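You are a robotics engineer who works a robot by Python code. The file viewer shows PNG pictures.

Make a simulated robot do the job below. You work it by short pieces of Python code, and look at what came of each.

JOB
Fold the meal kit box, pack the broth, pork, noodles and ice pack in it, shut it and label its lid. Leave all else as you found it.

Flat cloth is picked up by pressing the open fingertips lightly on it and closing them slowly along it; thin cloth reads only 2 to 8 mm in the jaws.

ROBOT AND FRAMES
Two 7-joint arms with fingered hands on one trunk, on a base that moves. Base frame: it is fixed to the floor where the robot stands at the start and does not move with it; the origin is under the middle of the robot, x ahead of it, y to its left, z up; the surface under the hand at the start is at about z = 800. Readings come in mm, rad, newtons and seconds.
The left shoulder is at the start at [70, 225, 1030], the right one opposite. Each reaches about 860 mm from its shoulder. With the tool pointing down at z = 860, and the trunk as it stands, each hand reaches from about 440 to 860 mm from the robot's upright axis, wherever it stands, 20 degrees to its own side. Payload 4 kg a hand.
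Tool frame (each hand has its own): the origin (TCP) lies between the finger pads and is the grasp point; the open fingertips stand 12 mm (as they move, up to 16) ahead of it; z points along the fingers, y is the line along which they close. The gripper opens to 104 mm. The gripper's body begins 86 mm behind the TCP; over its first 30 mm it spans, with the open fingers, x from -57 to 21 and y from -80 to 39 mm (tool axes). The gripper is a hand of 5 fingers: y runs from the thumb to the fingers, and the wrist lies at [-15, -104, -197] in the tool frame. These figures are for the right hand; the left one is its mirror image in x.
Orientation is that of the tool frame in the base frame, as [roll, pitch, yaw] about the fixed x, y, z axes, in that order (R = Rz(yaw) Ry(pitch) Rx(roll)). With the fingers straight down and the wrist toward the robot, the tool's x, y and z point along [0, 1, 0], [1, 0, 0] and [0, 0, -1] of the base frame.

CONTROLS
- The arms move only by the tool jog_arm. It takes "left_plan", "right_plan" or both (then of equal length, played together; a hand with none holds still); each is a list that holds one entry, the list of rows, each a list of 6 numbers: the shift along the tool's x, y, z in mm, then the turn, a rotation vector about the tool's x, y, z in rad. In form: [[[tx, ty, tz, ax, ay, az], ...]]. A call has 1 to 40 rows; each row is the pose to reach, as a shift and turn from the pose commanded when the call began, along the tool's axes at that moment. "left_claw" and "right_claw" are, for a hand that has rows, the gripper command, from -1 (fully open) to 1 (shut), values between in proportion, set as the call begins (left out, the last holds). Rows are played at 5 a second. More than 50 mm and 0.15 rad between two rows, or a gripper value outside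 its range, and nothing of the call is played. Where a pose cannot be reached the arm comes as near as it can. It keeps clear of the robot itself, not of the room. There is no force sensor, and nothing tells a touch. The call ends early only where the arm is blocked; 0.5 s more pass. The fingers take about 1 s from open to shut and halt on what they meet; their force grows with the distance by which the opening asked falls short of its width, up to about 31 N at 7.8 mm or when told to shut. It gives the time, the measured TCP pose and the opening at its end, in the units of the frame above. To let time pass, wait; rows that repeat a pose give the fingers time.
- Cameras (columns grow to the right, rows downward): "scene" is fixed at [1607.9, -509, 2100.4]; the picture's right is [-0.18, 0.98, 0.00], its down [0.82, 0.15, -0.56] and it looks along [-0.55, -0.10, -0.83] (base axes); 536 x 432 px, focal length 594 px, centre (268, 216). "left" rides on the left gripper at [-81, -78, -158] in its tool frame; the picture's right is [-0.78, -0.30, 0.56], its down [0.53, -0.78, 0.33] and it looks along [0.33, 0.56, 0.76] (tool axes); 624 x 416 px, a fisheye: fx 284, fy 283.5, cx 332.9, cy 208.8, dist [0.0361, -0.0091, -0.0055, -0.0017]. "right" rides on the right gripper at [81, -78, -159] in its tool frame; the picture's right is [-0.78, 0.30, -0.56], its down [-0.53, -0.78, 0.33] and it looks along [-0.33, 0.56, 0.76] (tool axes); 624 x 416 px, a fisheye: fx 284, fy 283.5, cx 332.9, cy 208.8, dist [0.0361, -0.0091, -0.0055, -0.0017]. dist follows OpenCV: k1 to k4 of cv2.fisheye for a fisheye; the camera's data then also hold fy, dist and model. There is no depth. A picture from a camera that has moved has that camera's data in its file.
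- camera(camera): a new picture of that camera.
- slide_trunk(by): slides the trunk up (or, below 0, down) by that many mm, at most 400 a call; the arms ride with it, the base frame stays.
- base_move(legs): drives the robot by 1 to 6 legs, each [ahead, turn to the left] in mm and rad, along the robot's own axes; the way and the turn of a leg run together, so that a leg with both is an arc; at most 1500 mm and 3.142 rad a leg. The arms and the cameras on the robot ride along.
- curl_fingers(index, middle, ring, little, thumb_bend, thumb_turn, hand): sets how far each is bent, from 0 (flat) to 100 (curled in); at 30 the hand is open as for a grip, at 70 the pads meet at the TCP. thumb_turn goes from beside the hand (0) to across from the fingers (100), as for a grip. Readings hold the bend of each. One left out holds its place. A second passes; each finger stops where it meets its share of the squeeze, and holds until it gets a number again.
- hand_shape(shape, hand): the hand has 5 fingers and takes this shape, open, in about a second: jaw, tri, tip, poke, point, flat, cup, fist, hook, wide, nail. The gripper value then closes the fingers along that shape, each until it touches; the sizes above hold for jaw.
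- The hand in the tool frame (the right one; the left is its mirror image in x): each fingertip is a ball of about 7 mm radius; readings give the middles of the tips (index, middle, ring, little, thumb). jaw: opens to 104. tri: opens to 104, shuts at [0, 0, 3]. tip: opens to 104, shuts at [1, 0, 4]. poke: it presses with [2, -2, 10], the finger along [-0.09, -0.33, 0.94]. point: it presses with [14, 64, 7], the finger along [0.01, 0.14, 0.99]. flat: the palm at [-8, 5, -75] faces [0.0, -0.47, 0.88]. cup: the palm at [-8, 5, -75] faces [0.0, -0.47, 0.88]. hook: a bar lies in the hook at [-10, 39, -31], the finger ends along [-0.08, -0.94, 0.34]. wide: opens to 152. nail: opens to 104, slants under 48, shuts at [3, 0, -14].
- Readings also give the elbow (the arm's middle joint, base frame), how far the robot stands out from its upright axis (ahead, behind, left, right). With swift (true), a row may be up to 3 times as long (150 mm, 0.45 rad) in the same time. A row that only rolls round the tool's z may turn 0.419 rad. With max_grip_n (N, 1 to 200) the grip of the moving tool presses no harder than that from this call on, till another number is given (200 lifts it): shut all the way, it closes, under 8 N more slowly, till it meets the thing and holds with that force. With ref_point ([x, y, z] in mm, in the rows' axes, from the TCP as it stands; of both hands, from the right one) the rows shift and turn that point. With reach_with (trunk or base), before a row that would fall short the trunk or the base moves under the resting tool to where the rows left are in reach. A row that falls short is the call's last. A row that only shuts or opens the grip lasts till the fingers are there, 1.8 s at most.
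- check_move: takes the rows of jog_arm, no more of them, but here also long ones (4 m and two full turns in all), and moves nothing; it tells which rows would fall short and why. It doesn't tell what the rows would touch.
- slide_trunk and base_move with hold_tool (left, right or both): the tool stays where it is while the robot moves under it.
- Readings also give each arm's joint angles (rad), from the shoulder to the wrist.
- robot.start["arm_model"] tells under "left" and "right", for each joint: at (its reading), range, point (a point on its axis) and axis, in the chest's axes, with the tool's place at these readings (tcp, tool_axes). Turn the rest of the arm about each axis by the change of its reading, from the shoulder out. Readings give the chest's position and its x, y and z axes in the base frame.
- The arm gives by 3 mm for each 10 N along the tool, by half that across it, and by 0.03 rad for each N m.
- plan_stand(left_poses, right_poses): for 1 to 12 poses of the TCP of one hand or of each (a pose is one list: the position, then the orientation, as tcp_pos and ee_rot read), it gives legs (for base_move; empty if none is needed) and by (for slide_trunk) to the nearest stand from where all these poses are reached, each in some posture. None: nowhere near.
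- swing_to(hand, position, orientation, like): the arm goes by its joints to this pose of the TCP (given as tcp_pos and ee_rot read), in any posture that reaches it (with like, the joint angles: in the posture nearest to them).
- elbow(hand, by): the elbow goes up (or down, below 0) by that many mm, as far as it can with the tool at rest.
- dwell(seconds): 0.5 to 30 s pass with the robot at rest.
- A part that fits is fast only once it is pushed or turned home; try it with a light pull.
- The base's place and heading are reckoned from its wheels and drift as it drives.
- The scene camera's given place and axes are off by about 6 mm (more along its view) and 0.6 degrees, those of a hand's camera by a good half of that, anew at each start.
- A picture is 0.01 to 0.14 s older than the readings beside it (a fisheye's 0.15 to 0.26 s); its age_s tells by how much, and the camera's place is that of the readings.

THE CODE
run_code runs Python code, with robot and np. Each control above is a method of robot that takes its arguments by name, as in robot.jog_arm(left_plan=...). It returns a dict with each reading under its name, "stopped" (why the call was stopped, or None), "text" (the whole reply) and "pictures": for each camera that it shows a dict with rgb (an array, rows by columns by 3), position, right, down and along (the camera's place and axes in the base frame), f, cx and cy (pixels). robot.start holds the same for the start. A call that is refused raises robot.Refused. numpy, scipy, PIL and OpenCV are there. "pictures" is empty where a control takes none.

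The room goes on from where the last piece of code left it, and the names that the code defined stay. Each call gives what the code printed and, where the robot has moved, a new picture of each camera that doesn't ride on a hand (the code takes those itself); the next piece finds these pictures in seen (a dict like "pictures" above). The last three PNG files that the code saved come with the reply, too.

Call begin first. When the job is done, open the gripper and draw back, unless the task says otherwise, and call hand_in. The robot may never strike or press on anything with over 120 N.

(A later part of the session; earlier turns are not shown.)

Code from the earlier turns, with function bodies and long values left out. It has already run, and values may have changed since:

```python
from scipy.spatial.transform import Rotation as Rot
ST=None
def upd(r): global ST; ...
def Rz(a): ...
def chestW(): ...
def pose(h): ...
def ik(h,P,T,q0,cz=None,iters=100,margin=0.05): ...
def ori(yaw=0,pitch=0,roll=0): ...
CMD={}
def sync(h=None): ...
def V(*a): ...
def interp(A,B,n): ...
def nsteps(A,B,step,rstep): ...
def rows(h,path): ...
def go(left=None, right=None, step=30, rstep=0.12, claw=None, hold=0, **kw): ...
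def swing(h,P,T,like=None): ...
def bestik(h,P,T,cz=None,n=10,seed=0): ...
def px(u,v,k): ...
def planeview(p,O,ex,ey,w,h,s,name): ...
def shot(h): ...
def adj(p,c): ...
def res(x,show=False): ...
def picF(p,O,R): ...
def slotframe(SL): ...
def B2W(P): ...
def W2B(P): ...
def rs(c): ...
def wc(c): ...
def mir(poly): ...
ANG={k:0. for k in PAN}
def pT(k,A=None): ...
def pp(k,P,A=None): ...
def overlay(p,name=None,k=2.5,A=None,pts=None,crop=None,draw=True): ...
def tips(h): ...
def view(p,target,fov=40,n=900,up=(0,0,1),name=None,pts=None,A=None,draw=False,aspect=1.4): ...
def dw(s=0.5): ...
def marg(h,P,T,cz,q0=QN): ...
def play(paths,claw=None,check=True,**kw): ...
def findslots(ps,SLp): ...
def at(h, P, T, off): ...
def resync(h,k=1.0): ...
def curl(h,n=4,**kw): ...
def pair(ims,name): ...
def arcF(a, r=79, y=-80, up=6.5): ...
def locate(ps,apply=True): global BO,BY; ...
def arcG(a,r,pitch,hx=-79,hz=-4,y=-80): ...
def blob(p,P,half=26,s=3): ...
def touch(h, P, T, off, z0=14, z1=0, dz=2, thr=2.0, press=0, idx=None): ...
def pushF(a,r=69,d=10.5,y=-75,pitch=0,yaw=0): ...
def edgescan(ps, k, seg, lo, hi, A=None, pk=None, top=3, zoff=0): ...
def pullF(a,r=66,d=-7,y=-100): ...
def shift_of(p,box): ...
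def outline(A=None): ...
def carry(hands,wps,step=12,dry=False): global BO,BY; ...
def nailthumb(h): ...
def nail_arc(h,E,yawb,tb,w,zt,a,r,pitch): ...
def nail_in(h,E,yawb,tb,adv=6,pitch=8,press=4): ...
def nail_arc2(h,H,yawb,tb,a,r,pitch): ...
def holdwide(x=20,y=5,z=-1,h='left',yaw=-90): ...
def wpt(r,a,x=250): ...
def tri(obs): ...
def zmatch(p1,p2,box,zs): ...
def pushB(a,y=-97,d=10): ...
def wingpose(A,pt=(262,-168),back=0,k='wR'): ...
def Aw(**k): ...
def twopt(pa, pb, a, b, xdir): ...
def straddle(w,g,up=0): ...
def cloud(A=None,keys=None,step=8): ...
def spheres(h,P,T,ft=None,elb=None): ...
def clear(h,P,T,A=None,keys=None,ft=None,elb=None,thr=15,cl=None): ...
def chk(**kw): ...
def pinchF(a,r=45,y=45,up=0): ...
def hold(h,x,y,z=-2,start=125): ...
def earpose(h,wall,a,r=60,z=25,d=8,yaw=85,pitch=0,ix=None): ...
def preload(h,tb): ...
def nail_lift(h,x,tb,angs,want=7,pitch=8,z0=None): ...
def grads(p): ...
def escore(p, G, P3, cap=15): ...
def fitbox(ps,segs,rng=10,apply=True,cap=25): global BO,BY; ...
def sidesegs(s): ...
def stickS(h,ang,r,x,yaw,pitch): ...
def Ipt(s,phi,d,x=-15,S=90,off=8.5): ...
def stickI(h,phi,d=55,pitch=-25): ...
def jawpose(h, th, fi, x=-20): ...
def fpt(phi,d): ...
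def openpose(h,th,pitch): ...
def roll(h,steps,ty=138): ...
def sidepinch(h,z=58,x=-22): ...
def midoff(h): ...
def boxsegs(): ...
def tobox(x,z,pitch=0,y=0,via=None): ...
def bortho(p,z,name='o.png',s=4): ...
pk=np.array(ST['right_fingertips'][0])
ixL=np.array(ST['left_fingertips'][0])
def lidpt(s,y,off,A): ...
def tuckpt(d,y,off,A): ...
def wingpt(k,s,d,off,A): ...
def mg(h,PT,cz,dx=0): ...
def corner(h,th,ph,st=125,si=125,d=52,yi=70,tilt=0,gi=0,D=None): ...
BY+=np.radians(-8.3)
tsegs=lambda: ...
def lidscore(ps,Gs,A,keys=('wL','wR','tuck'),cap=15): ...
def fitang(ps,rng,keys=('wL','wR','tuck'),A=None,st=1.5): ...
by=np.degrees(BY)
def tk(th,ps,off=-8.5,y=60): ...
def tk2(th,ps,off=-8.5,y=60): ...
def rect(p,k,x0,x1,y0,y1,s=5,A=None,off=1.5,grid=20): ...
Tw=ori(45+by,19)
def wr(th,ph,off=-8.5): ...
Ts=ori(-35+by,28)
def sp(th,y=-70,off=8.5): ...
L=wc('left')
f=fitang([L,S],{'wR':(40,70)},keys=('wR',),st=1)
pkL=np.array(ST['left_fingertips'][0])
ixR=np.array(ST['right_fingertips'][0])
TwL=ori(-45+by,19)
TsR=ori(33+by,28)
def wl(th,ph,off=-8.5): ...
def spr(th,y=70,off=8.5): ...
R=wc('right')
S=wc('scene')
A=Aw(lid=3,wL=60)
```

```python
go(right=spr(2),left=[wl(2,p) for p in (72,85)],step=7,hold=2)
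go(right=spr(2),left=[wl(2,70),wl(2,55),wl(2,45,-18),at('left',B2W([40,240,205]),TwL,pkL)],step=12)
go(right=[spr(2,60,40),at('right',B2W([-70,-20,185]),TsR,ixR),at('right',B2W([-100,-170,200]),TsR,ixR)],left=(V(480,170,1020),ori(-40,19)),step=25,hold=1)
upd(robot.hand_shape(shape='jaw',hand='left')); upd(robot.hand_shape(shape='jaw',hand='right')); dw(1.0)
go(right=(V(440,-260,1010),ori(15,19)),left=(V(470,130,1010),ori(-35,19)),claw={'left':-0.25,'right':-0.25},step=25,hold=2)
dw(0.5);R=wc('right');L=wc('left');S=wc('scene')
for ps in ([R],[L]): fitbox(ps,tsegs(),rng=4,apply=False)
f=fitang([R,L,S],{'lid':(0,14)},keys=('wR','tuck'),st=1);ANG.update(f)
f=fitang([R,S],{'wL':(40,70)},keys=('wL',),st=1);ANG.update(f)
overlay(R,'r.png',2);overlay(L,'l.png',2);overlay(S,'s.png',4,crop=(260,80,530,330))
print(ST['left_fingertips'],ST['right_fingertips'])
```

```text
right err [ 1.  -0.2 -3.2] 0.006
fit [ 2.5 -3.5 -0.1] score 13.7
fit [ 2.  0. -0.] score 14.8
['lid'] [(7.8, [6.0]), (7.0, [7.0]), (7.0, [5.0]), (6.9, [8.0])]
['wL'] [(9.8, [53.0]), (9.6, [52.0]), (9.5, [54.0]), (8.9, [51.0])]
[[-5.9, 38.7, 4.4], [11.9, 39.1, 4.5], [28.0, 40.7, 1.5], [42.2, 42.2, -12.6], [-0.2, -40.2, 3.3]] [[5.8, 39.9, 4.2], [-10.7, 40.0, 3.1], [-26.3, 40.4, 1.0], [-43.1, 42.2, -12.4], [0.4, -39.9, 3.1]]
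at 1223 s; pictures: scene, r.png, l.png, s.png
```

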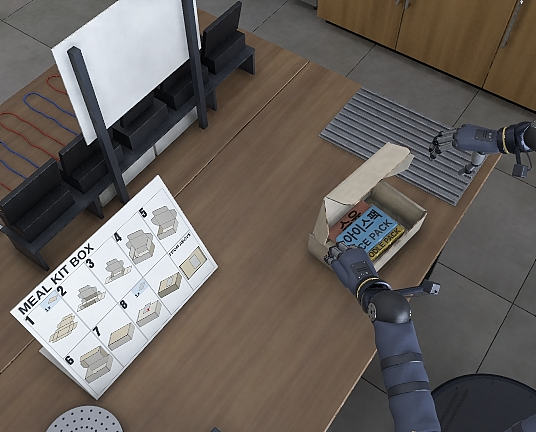

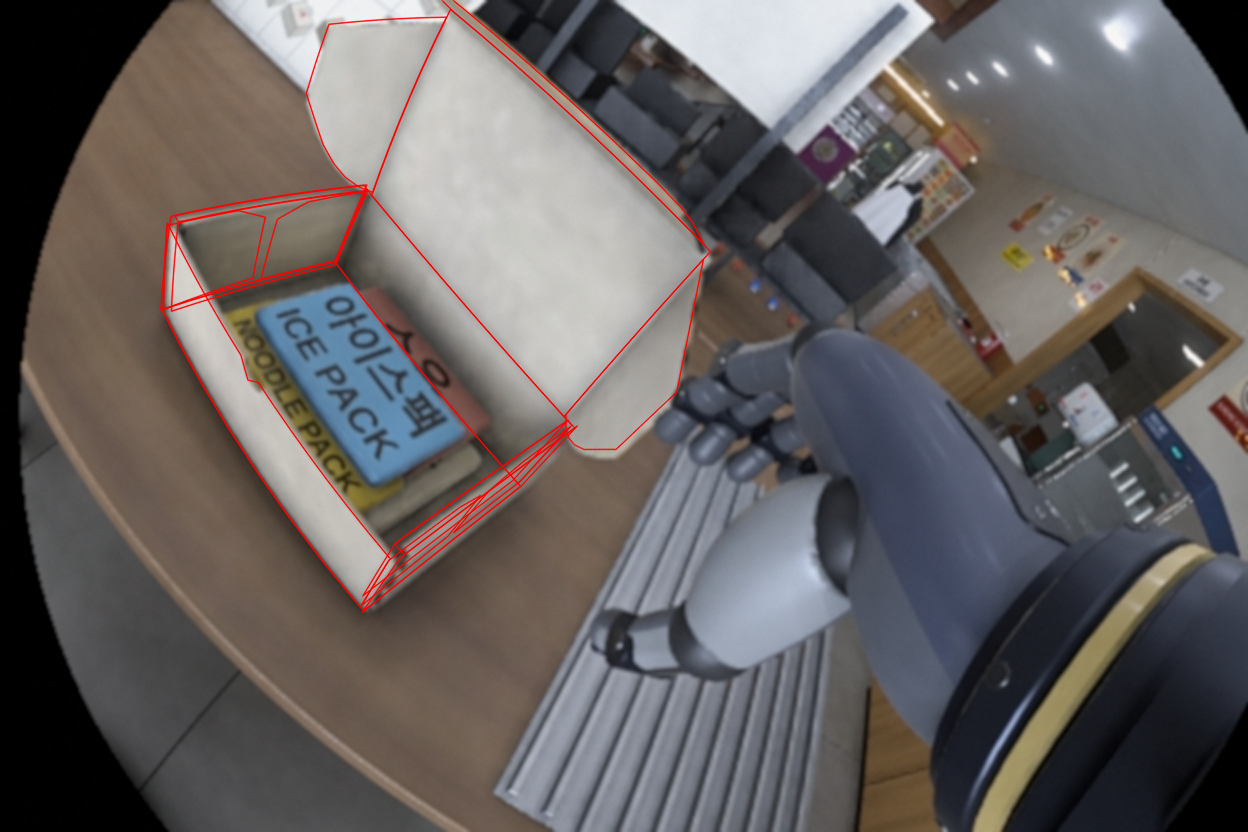

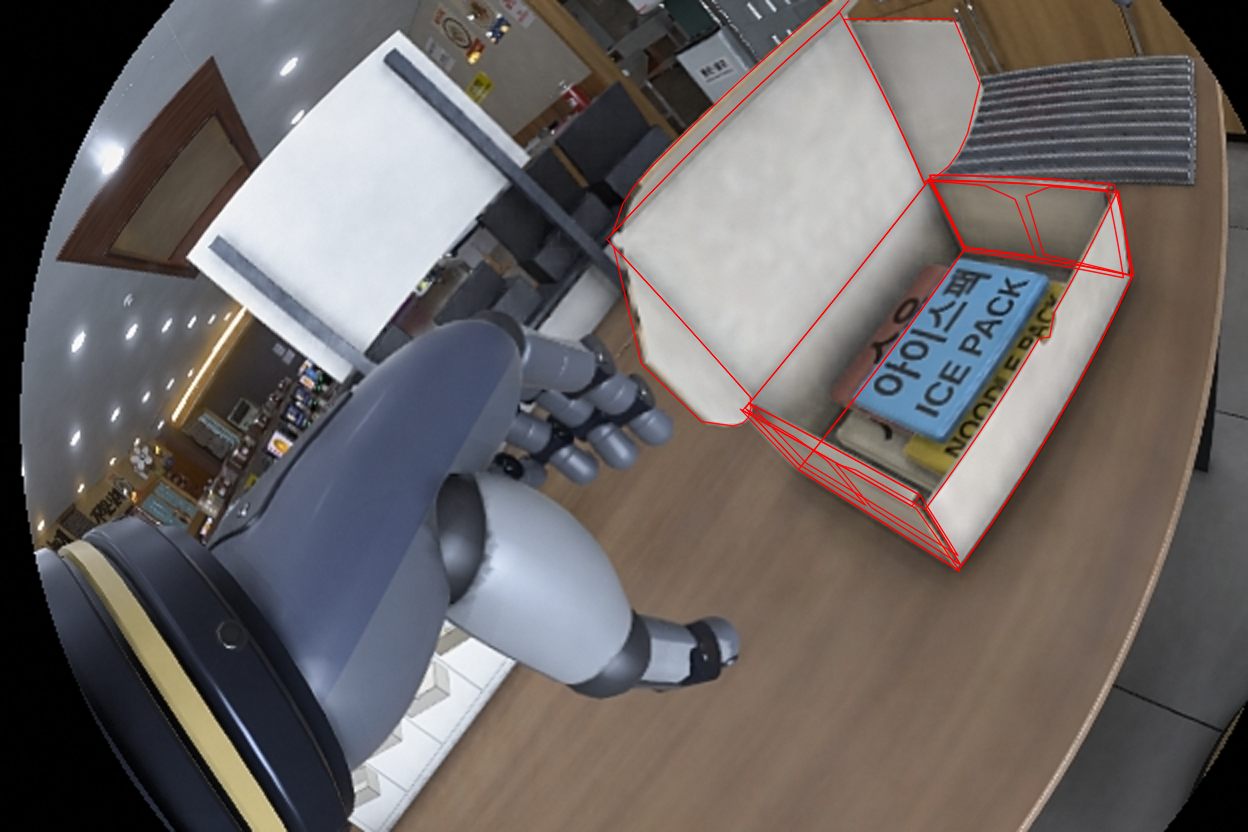

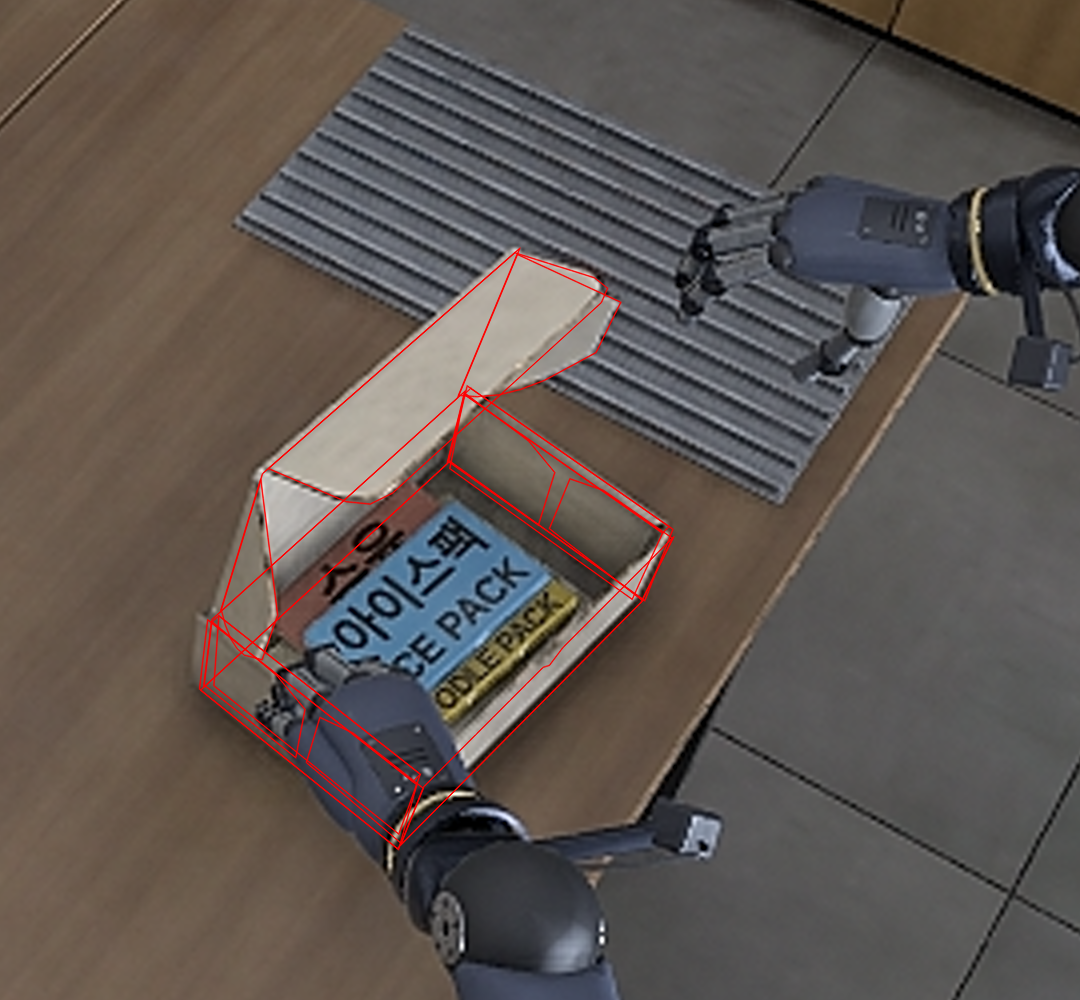

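```python
BO=B2W([2,-2,0]); by=np.degrees(BY)
def corner2(h,th,u=1.0,ph=98,st=112,si=112,d=52,yi=70,tilt=-22):
    # u=1: wing held at ph; u=0: thumb just outside the wing at rest
    sg=1 if h=='left' else -1; k='wL' if sg>0 else 'wR'; A=Aw(lid=th,**{k:ph})
    ft=np.array(ST[h+'_fingertips']); a=wingpt(k,st,d,-8.5,A); b=lidpt(si,sg*yi,-8.5,A)
    zs=lidpt(0,0,0,A)-lidpt(1,0,0,A); uu=(b-a)/np.linalg.norm(b-a)
    P,T=twopt(a,b,ft[4],ft[0],np.cross(uu,zs))
    Rr=Rot.from_rotvec(uu*np.radians(tilt)*sg).as_matrix(); m=(a+b)/2
    P,T=m+Rr@(P-m),Rr@T
    phi=54+(ph-54)*u; dd=d+5*(1-u)
    sh=wingpt(k,st,dd,-8.5,Aw(lid=th,**{k:phi}))-a
    return (P+sh,T)
for h,k in (('right','wR'),('left','wL')):
    print(h,np.linalg.norm(wingpt(k,112,52,-8.5,Aw(**{k:98}))-lidpt(112,70*(1 if h=='left' else -1),-8.5,ANG)))
    for th,u in ((6,-0.3),(6,0),(6,.5),(6,1),(30,1),(52,1)):
        PT=corner2(h,th,u); A=Aw(lid=th,**{k:54+44*max(u,0)})
        print(th,u,clear(h,*PT,A=A,keys=['lid','tuck',k,'T'+k[1]],thr=12),mg(h,PT,1350))
for th in (6,30,52): print(chk(left=corner2('left',th),right=corner2('right',th)))
```

```text
right 78.49403869057032
6 -0.3 {} 1.12
6 0 {('f4', 'wR'): 1} 1.18
6 0.5 {('f0', 'lid'): 3, ('f0', 'tuck'): 7, ('f0', 'wR'): 10, ('f1', 'lid'): 12, ('f4', 'wR'): 1} 1.18
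6 1 {('f0', 'lid'): 1, ('f0', 'tuck'): 4, ('f1', 'lid'): 10, ('f4', 'wR'): 2} 1.16
30 1 {('f0', 'lid'): 1, ('f0', 'tuck'): 4, ('f1', 'lid'): 10, ('f4', 'wR'): 2} 0.85
52 1 {('f0', 'lid'): 1, ('f0', 'tuck'): 4, ('f1', 'lid'): 10, ('f4', 'wR'): 2} 0.85
left 78.49403869057032
6 -0.3 {} 0.66
6 0 {('f4', 'wL'): 1} 0.69
6 0.5 {('f0', 'lid'): 2, ('f0', 'tuck'): 7, ('f0', 'wL'): 11, ('f1', 'lid'): 12, ('f4', 'wL'): 1} 0.7
6 1 {('f0', 'lid'): 1, ('f0', 'tuck'): 5, ('f1', 'lid'): 10, ('f4', 'wL'): 1} 0.67
30 1 {('f0', 'lid'): 1, ('f0', 'tuck'): 5, ('f1', 'lid'): 10, ('f4', 'wL'): 1} 0.95
52 1 {('f0', 'lid'): 1, ('f0', 'tuck'): 5, ('f1', 'lid'): 10, ('f4', 'wL'): 1} 0.92
every row is in reach
every row is in reach
every row is in reach
at 1223 s; pictures: scene
```

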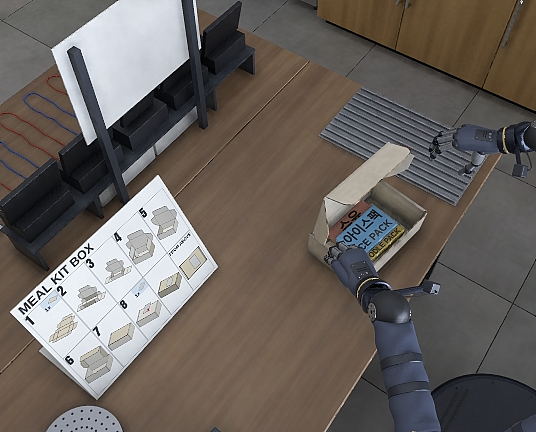

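```python
ey=Rz(BY)@V(0,1,0); ex=Rz(BY)@V(1,0,0)
cL=corner2('left',5,-0.35); cR=corner2('right',5,-0.35)
go(left=[(cL[0]+ey*70-ex*70+V(0,0,10),cL[1]),(cL[0]+ey*70+ex*5,cL[1]),cL],right=[(cR[0]-ey*70-ex*70+V(0,0,10),cR[1]),(cR[0]-ey*70+ex*5,cR[1]),cR],step=20,hold=2)
resync('left',0.8);resync('right',0.8)
us=(0,.25,.5,.75,1)
go(left=[corner2('left',5,u) for u in us],right=[corner2('right',5,u) for u in us],step=6,hold=2)
dw(0.5);R=wc('right');L=wc('left');S=wc('scene'); A=Aw(lid=6,wL=98,wR=98)
overlay(R,'r.png',2,A=A);overlay(L,'l.png',2,A=A);overlay(S,'s.png',4,A=A,crop=(260,80,530,330))
for h in ('left','right'): print(W2B(tips(h))[[0,4]].round(1).tolist(),ST[h+'_bend'])
```

```text
[[83.0, 70.4, 192.5], [21.7, 120.1, 187.1]] [45.0, 45.0, 45.0, 44.0, 44.0, 99.0]
[[82.0, -70.9, 192.9], [20.1, -121.3, 187.8]] [45.0, 45.0, 45.0, 45.0, 44.0, 99.0]
at 1231 s; pictures: scene, r.png, l.png, s.png
```

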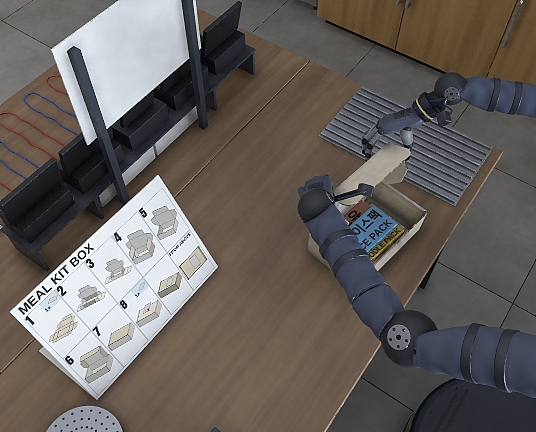

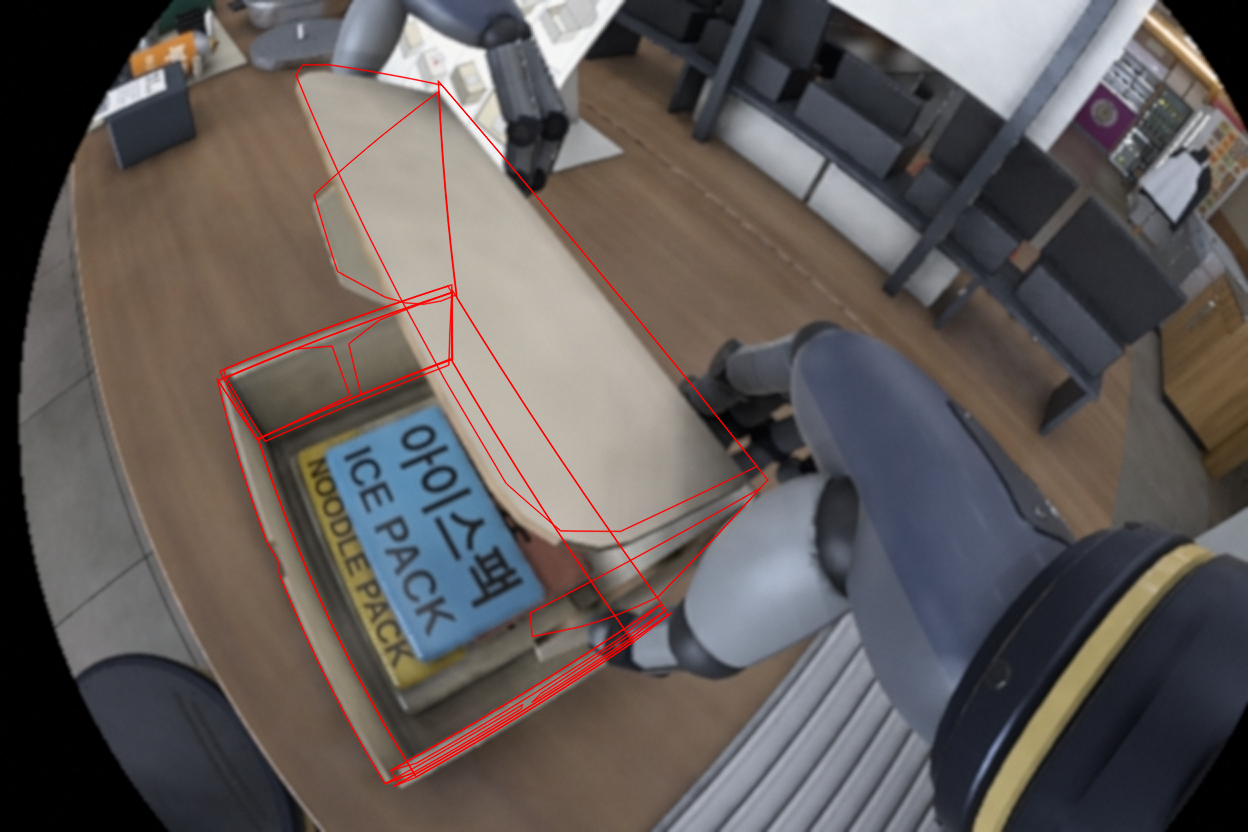

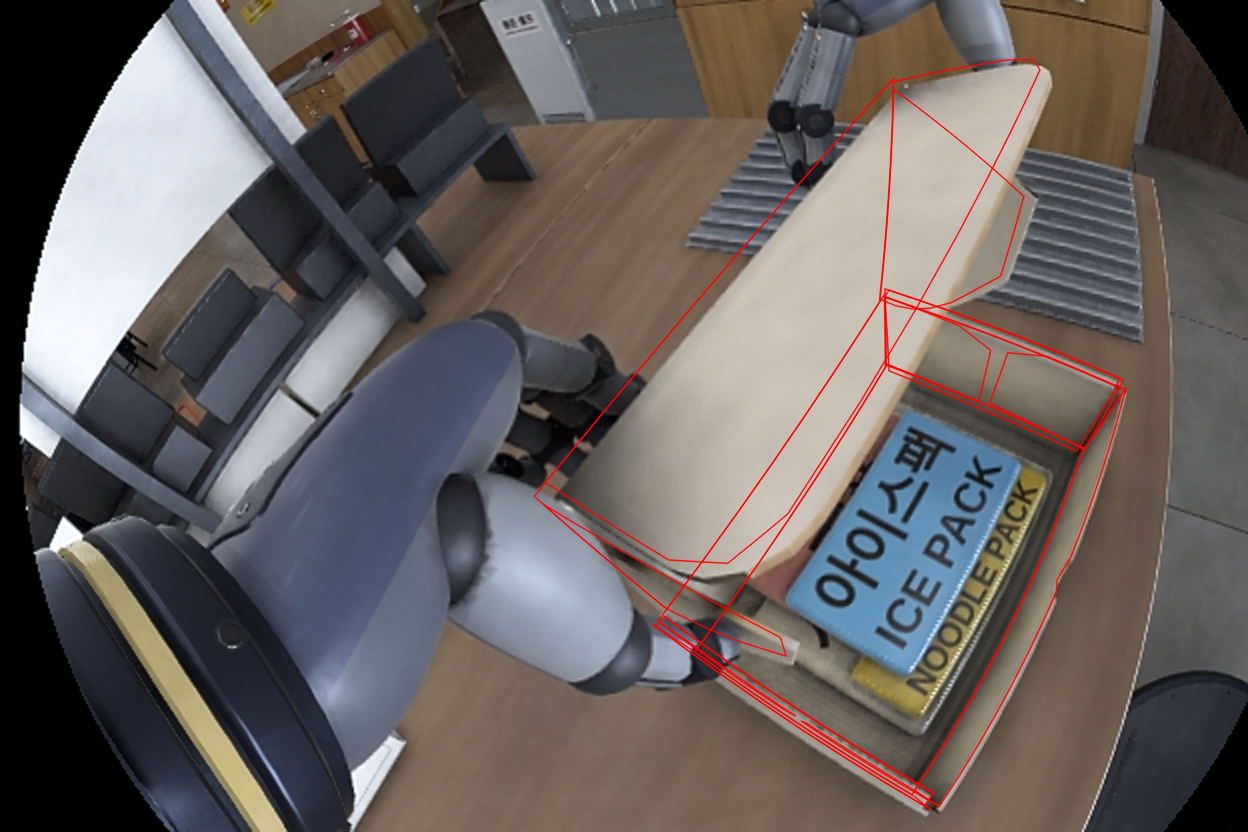

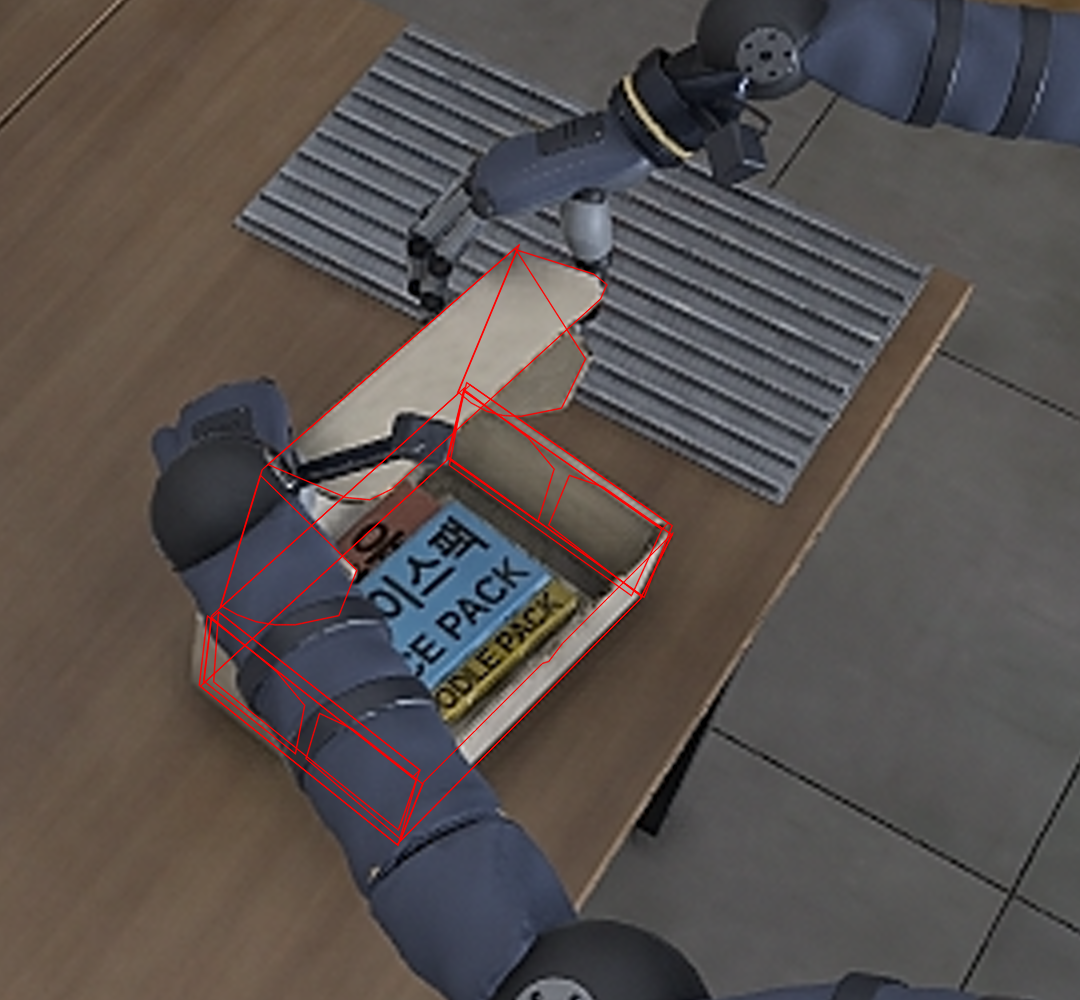

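```python
def cl_(th): return corner2('left',th)
def cr_(th): P,T=corner2('right',th); return (P+ey*3,T)
ths=(6,12,18,25,32)
go(left=[cl_(t) for t in ths],right=[cr_(t) for t in ths],step=8,hold=2)
dw(0.5);R=wc('right');L=wc('left');S=wc('scene'); A=Aw(lid=32,wL=98,wR=98)
overlay(R,'r.png',2,A=A);overlay(L,'l.png',2,A=A);overlay(S,'s.png',4,A=A,crop=(260,80,530,330))
for h in ('left','right'): print(W2B(tips(h))[[0,4]].round(1).tolist(),ST[h+'_bend'],(pose(h)[0]-CMD[h][0]).round(1))
```

```text
[[32.7, 68.1, 181.2], [-20.8, 119.2, 147.8]] [45.0, 45.0, 45.0, 44.0, 45.0, 99.0] [ 1.6 -1.5 -0.3]
[[31.9, -66.4, 180.9], [-21.6, -117.0, 146.9]] [45.0, 45.0, 45.0, 45.0, 45.0, 99.0] [ 1.5 -0.2  0.1]
at 1235 s; pictures: scene, r.png, l.png, s.png
```

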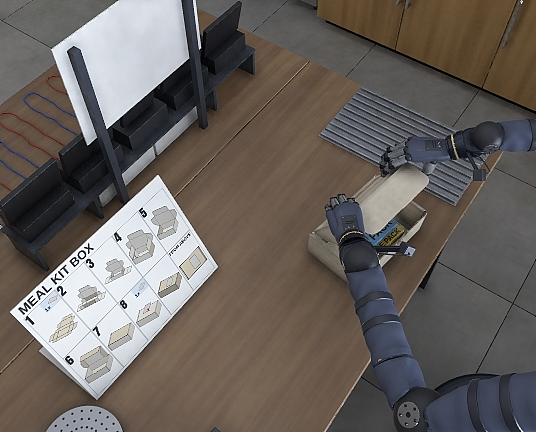

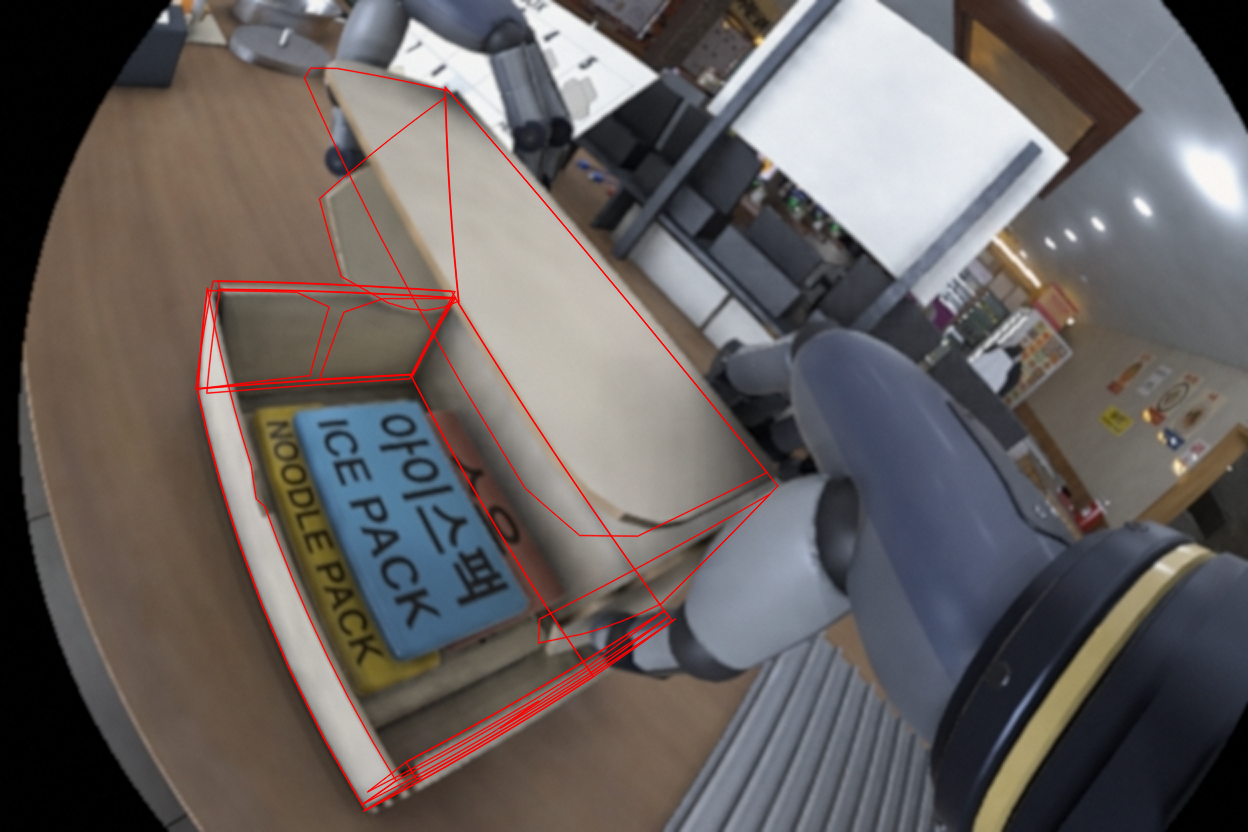

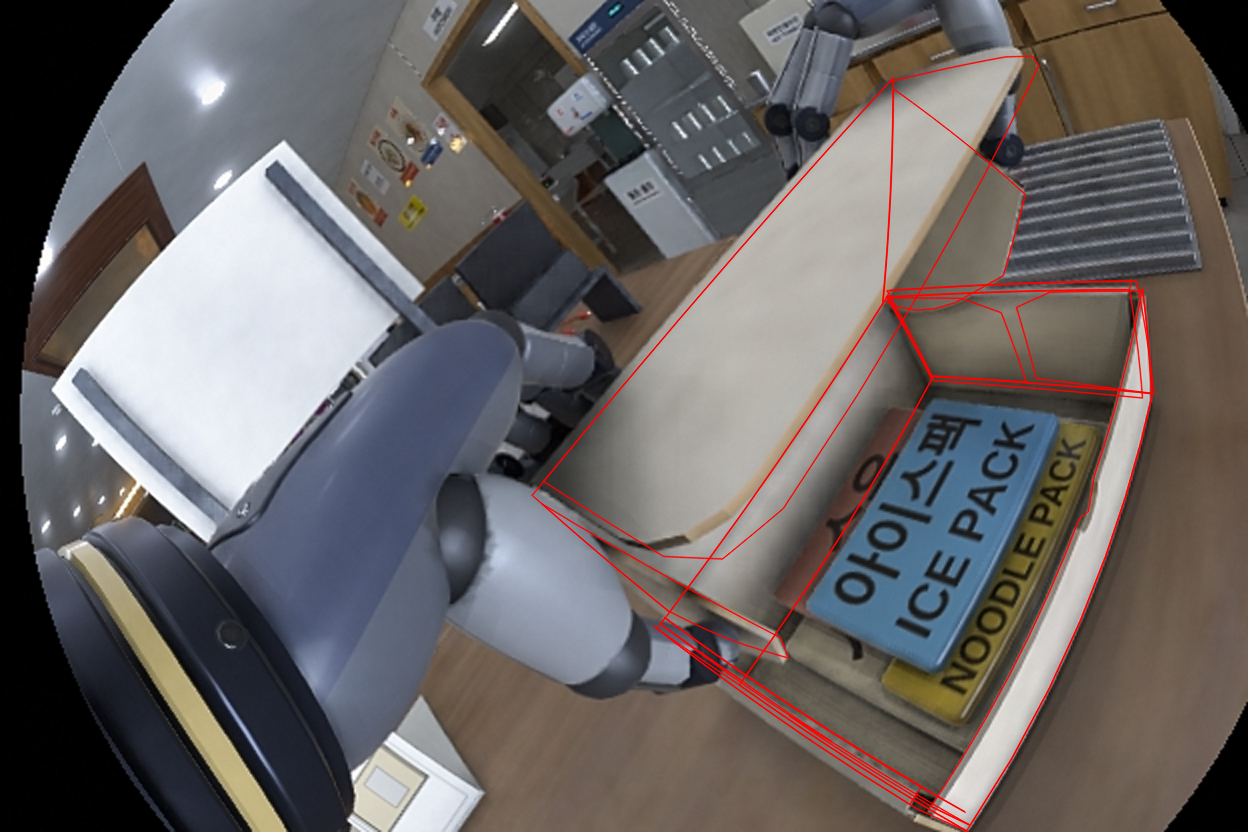

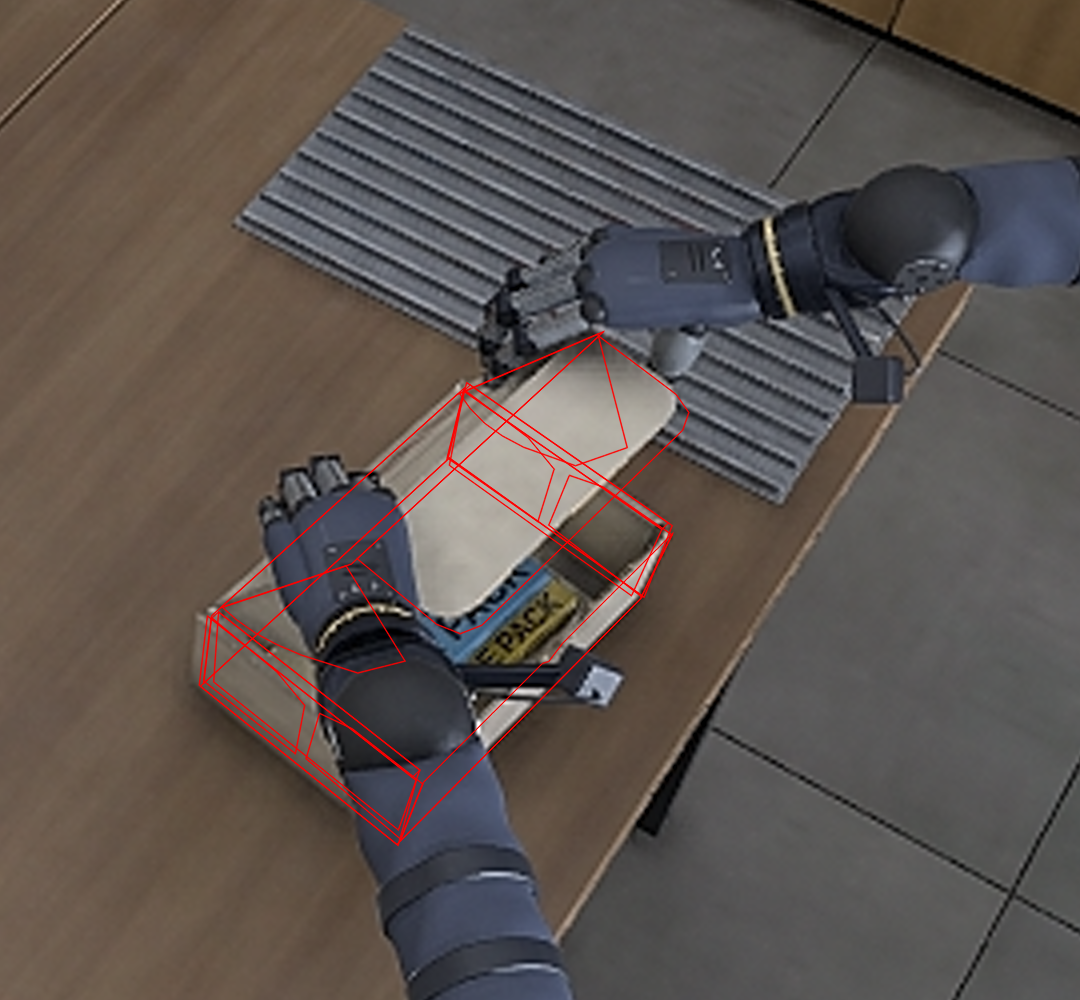

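```python
ths=(38,45,52)
go(left=[cl_(t) for t in ths],right=[cr_(t) for t in ths],step=8,hold=2)
dw(0.5);R=wc('right');L=wc('left');S=wc('scene'); A=Aw(lid=52,wL=98,wR=98,tuck=50)
f=fitang([R,L,S],{'lid':(48,56),'tuck':(35,66)},keys=('tuck',),A=A,st=1);A.update(f)
overlay(R,'r.png',2,A=A);overlay(L,'l.png',2,A=A);overlay(S,'s.png',4,A=A,crop=(260,80,530,330))
for h in ('left','right'): print(W2B(tips(h))[[0,4]].round(1).tolist(),ST[h+'_bend'],(pose(h)[0]-CMD[h][0]).round(1))
```

```text
['lid', 'tuck'] [(8.3, [51.0, 60.0]), (8.0, [52.0, 56.0]), (7.9, [50.0, 63.0]), (7.7, [50.0, 64.0])]
[[0.9, 69.0, 157.2], [-37.4, 119.6, 106.4]] [45.0, 45.0, 45.0, 44.0, 43.0, 99.0] [ 1.7 -0.2  0.6]
[[-0.1, -67.0, 156.1], [-36.0, -115.1, 111.6]] [46.0, 49.0, 52.0, 52.0, 50.0, 100.0] [ 0.8 -0.6 -0.5]
at 1237 s; pictures: scene, r.png, l.png, s.png
```

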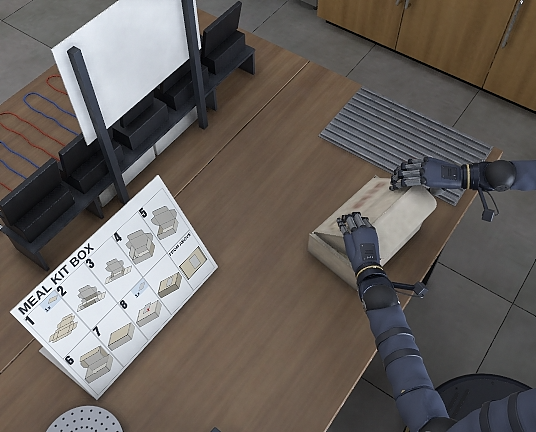

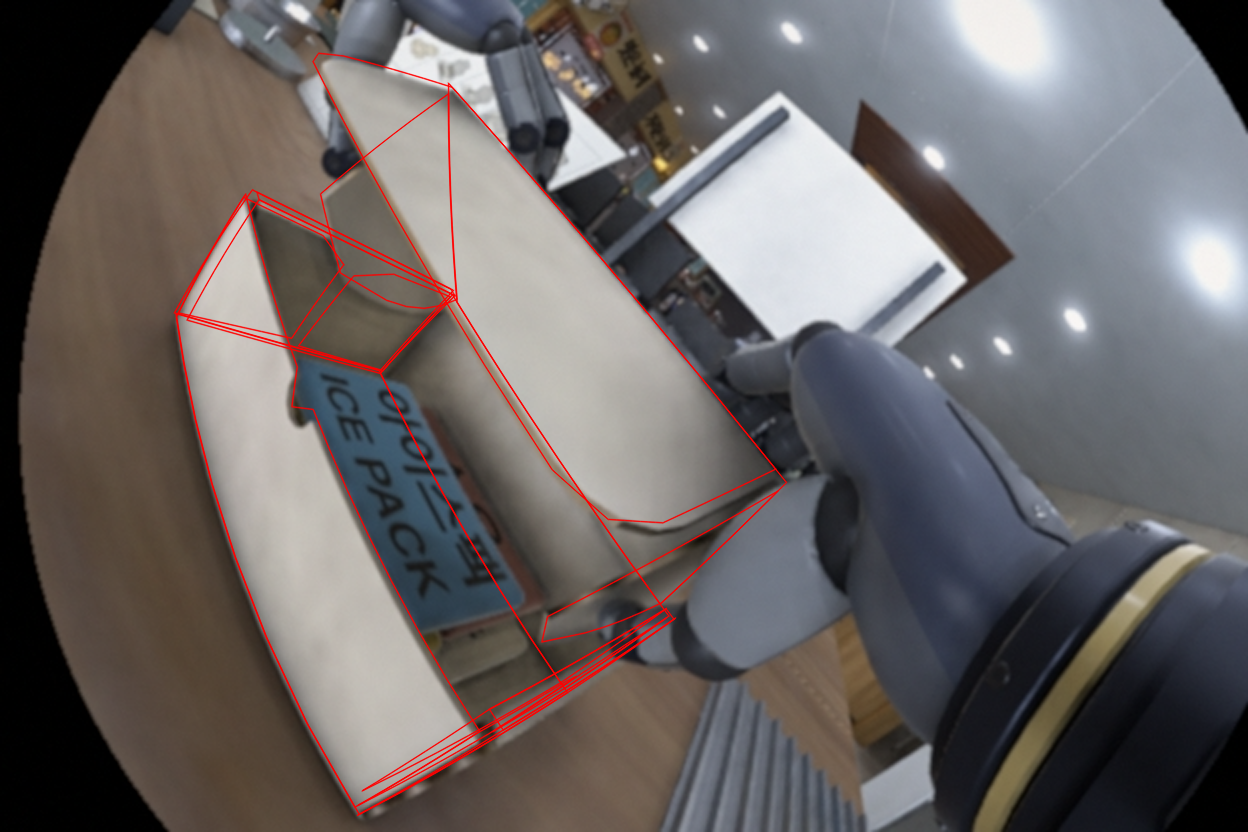

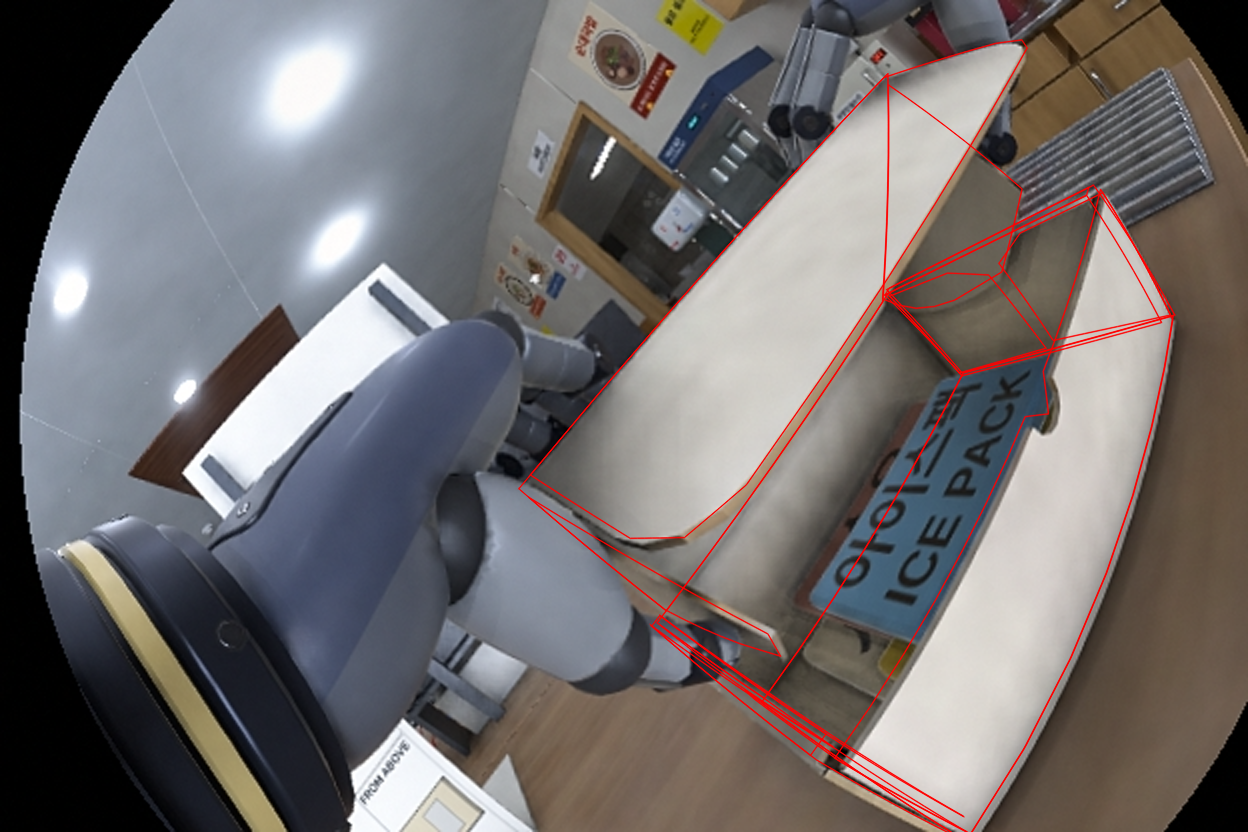

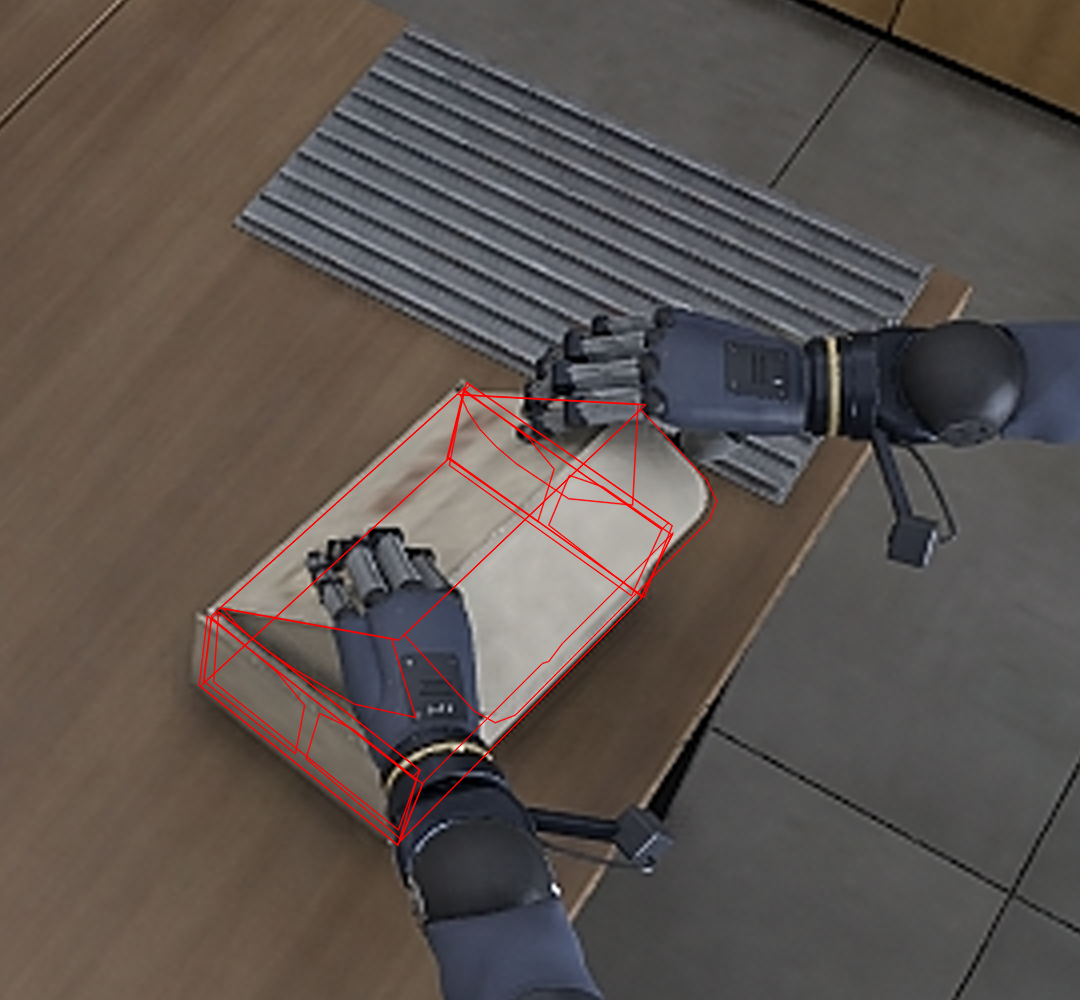

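```python
ANG.update(lid=51,tuck=57,wL=90,wR=98)
nl=lidpt(0,0,-1,ANG)-lidpt(0,0,0,ANG); P,T=CMD['left']
go(left=[(P+ey*12+nl*6,T),(P+ey*45+nl*20,T),(P+ey*90+V(0,0,70),ori(-50,25))],step=12,hold=1)
upd(robot.hand_shape(shape='poke',hand='left')); dw(1.0)
pkL=np.array(ST['left_fingertips'][0]); Tl=ori(-55+by,15)
def lp(th,s=128,y=45,off=-8.5): return at('left',lidpt(s,y,off,Aw(lid=th)),Tl,pkL)
for th in (51,70,90): print(th,clear('left',*lp(th),A=Aw(lid=th),keys=['lid','tuck','TL'],thr=20),mg('left',lp(th),1350))
print(chk(left=lp(51)))
R=wc('right');S=wc('scene');L=wc('left')
overlay(R,'r.png',2);overlay(L,'l.png',2)
print(ST['right_bend'])
```

```text
51 {('f0', 'lid'): 1} 0.81
70 {('f0', 'lid'): 1} 0.83
90 {('f0', 'lid'): 1} 0.43
every row is in reach
[46.0, 49.0, 52.0, 52.0, 50.0, 100.0]
at 1243 s; pictures: scene, r.png, l.png
```

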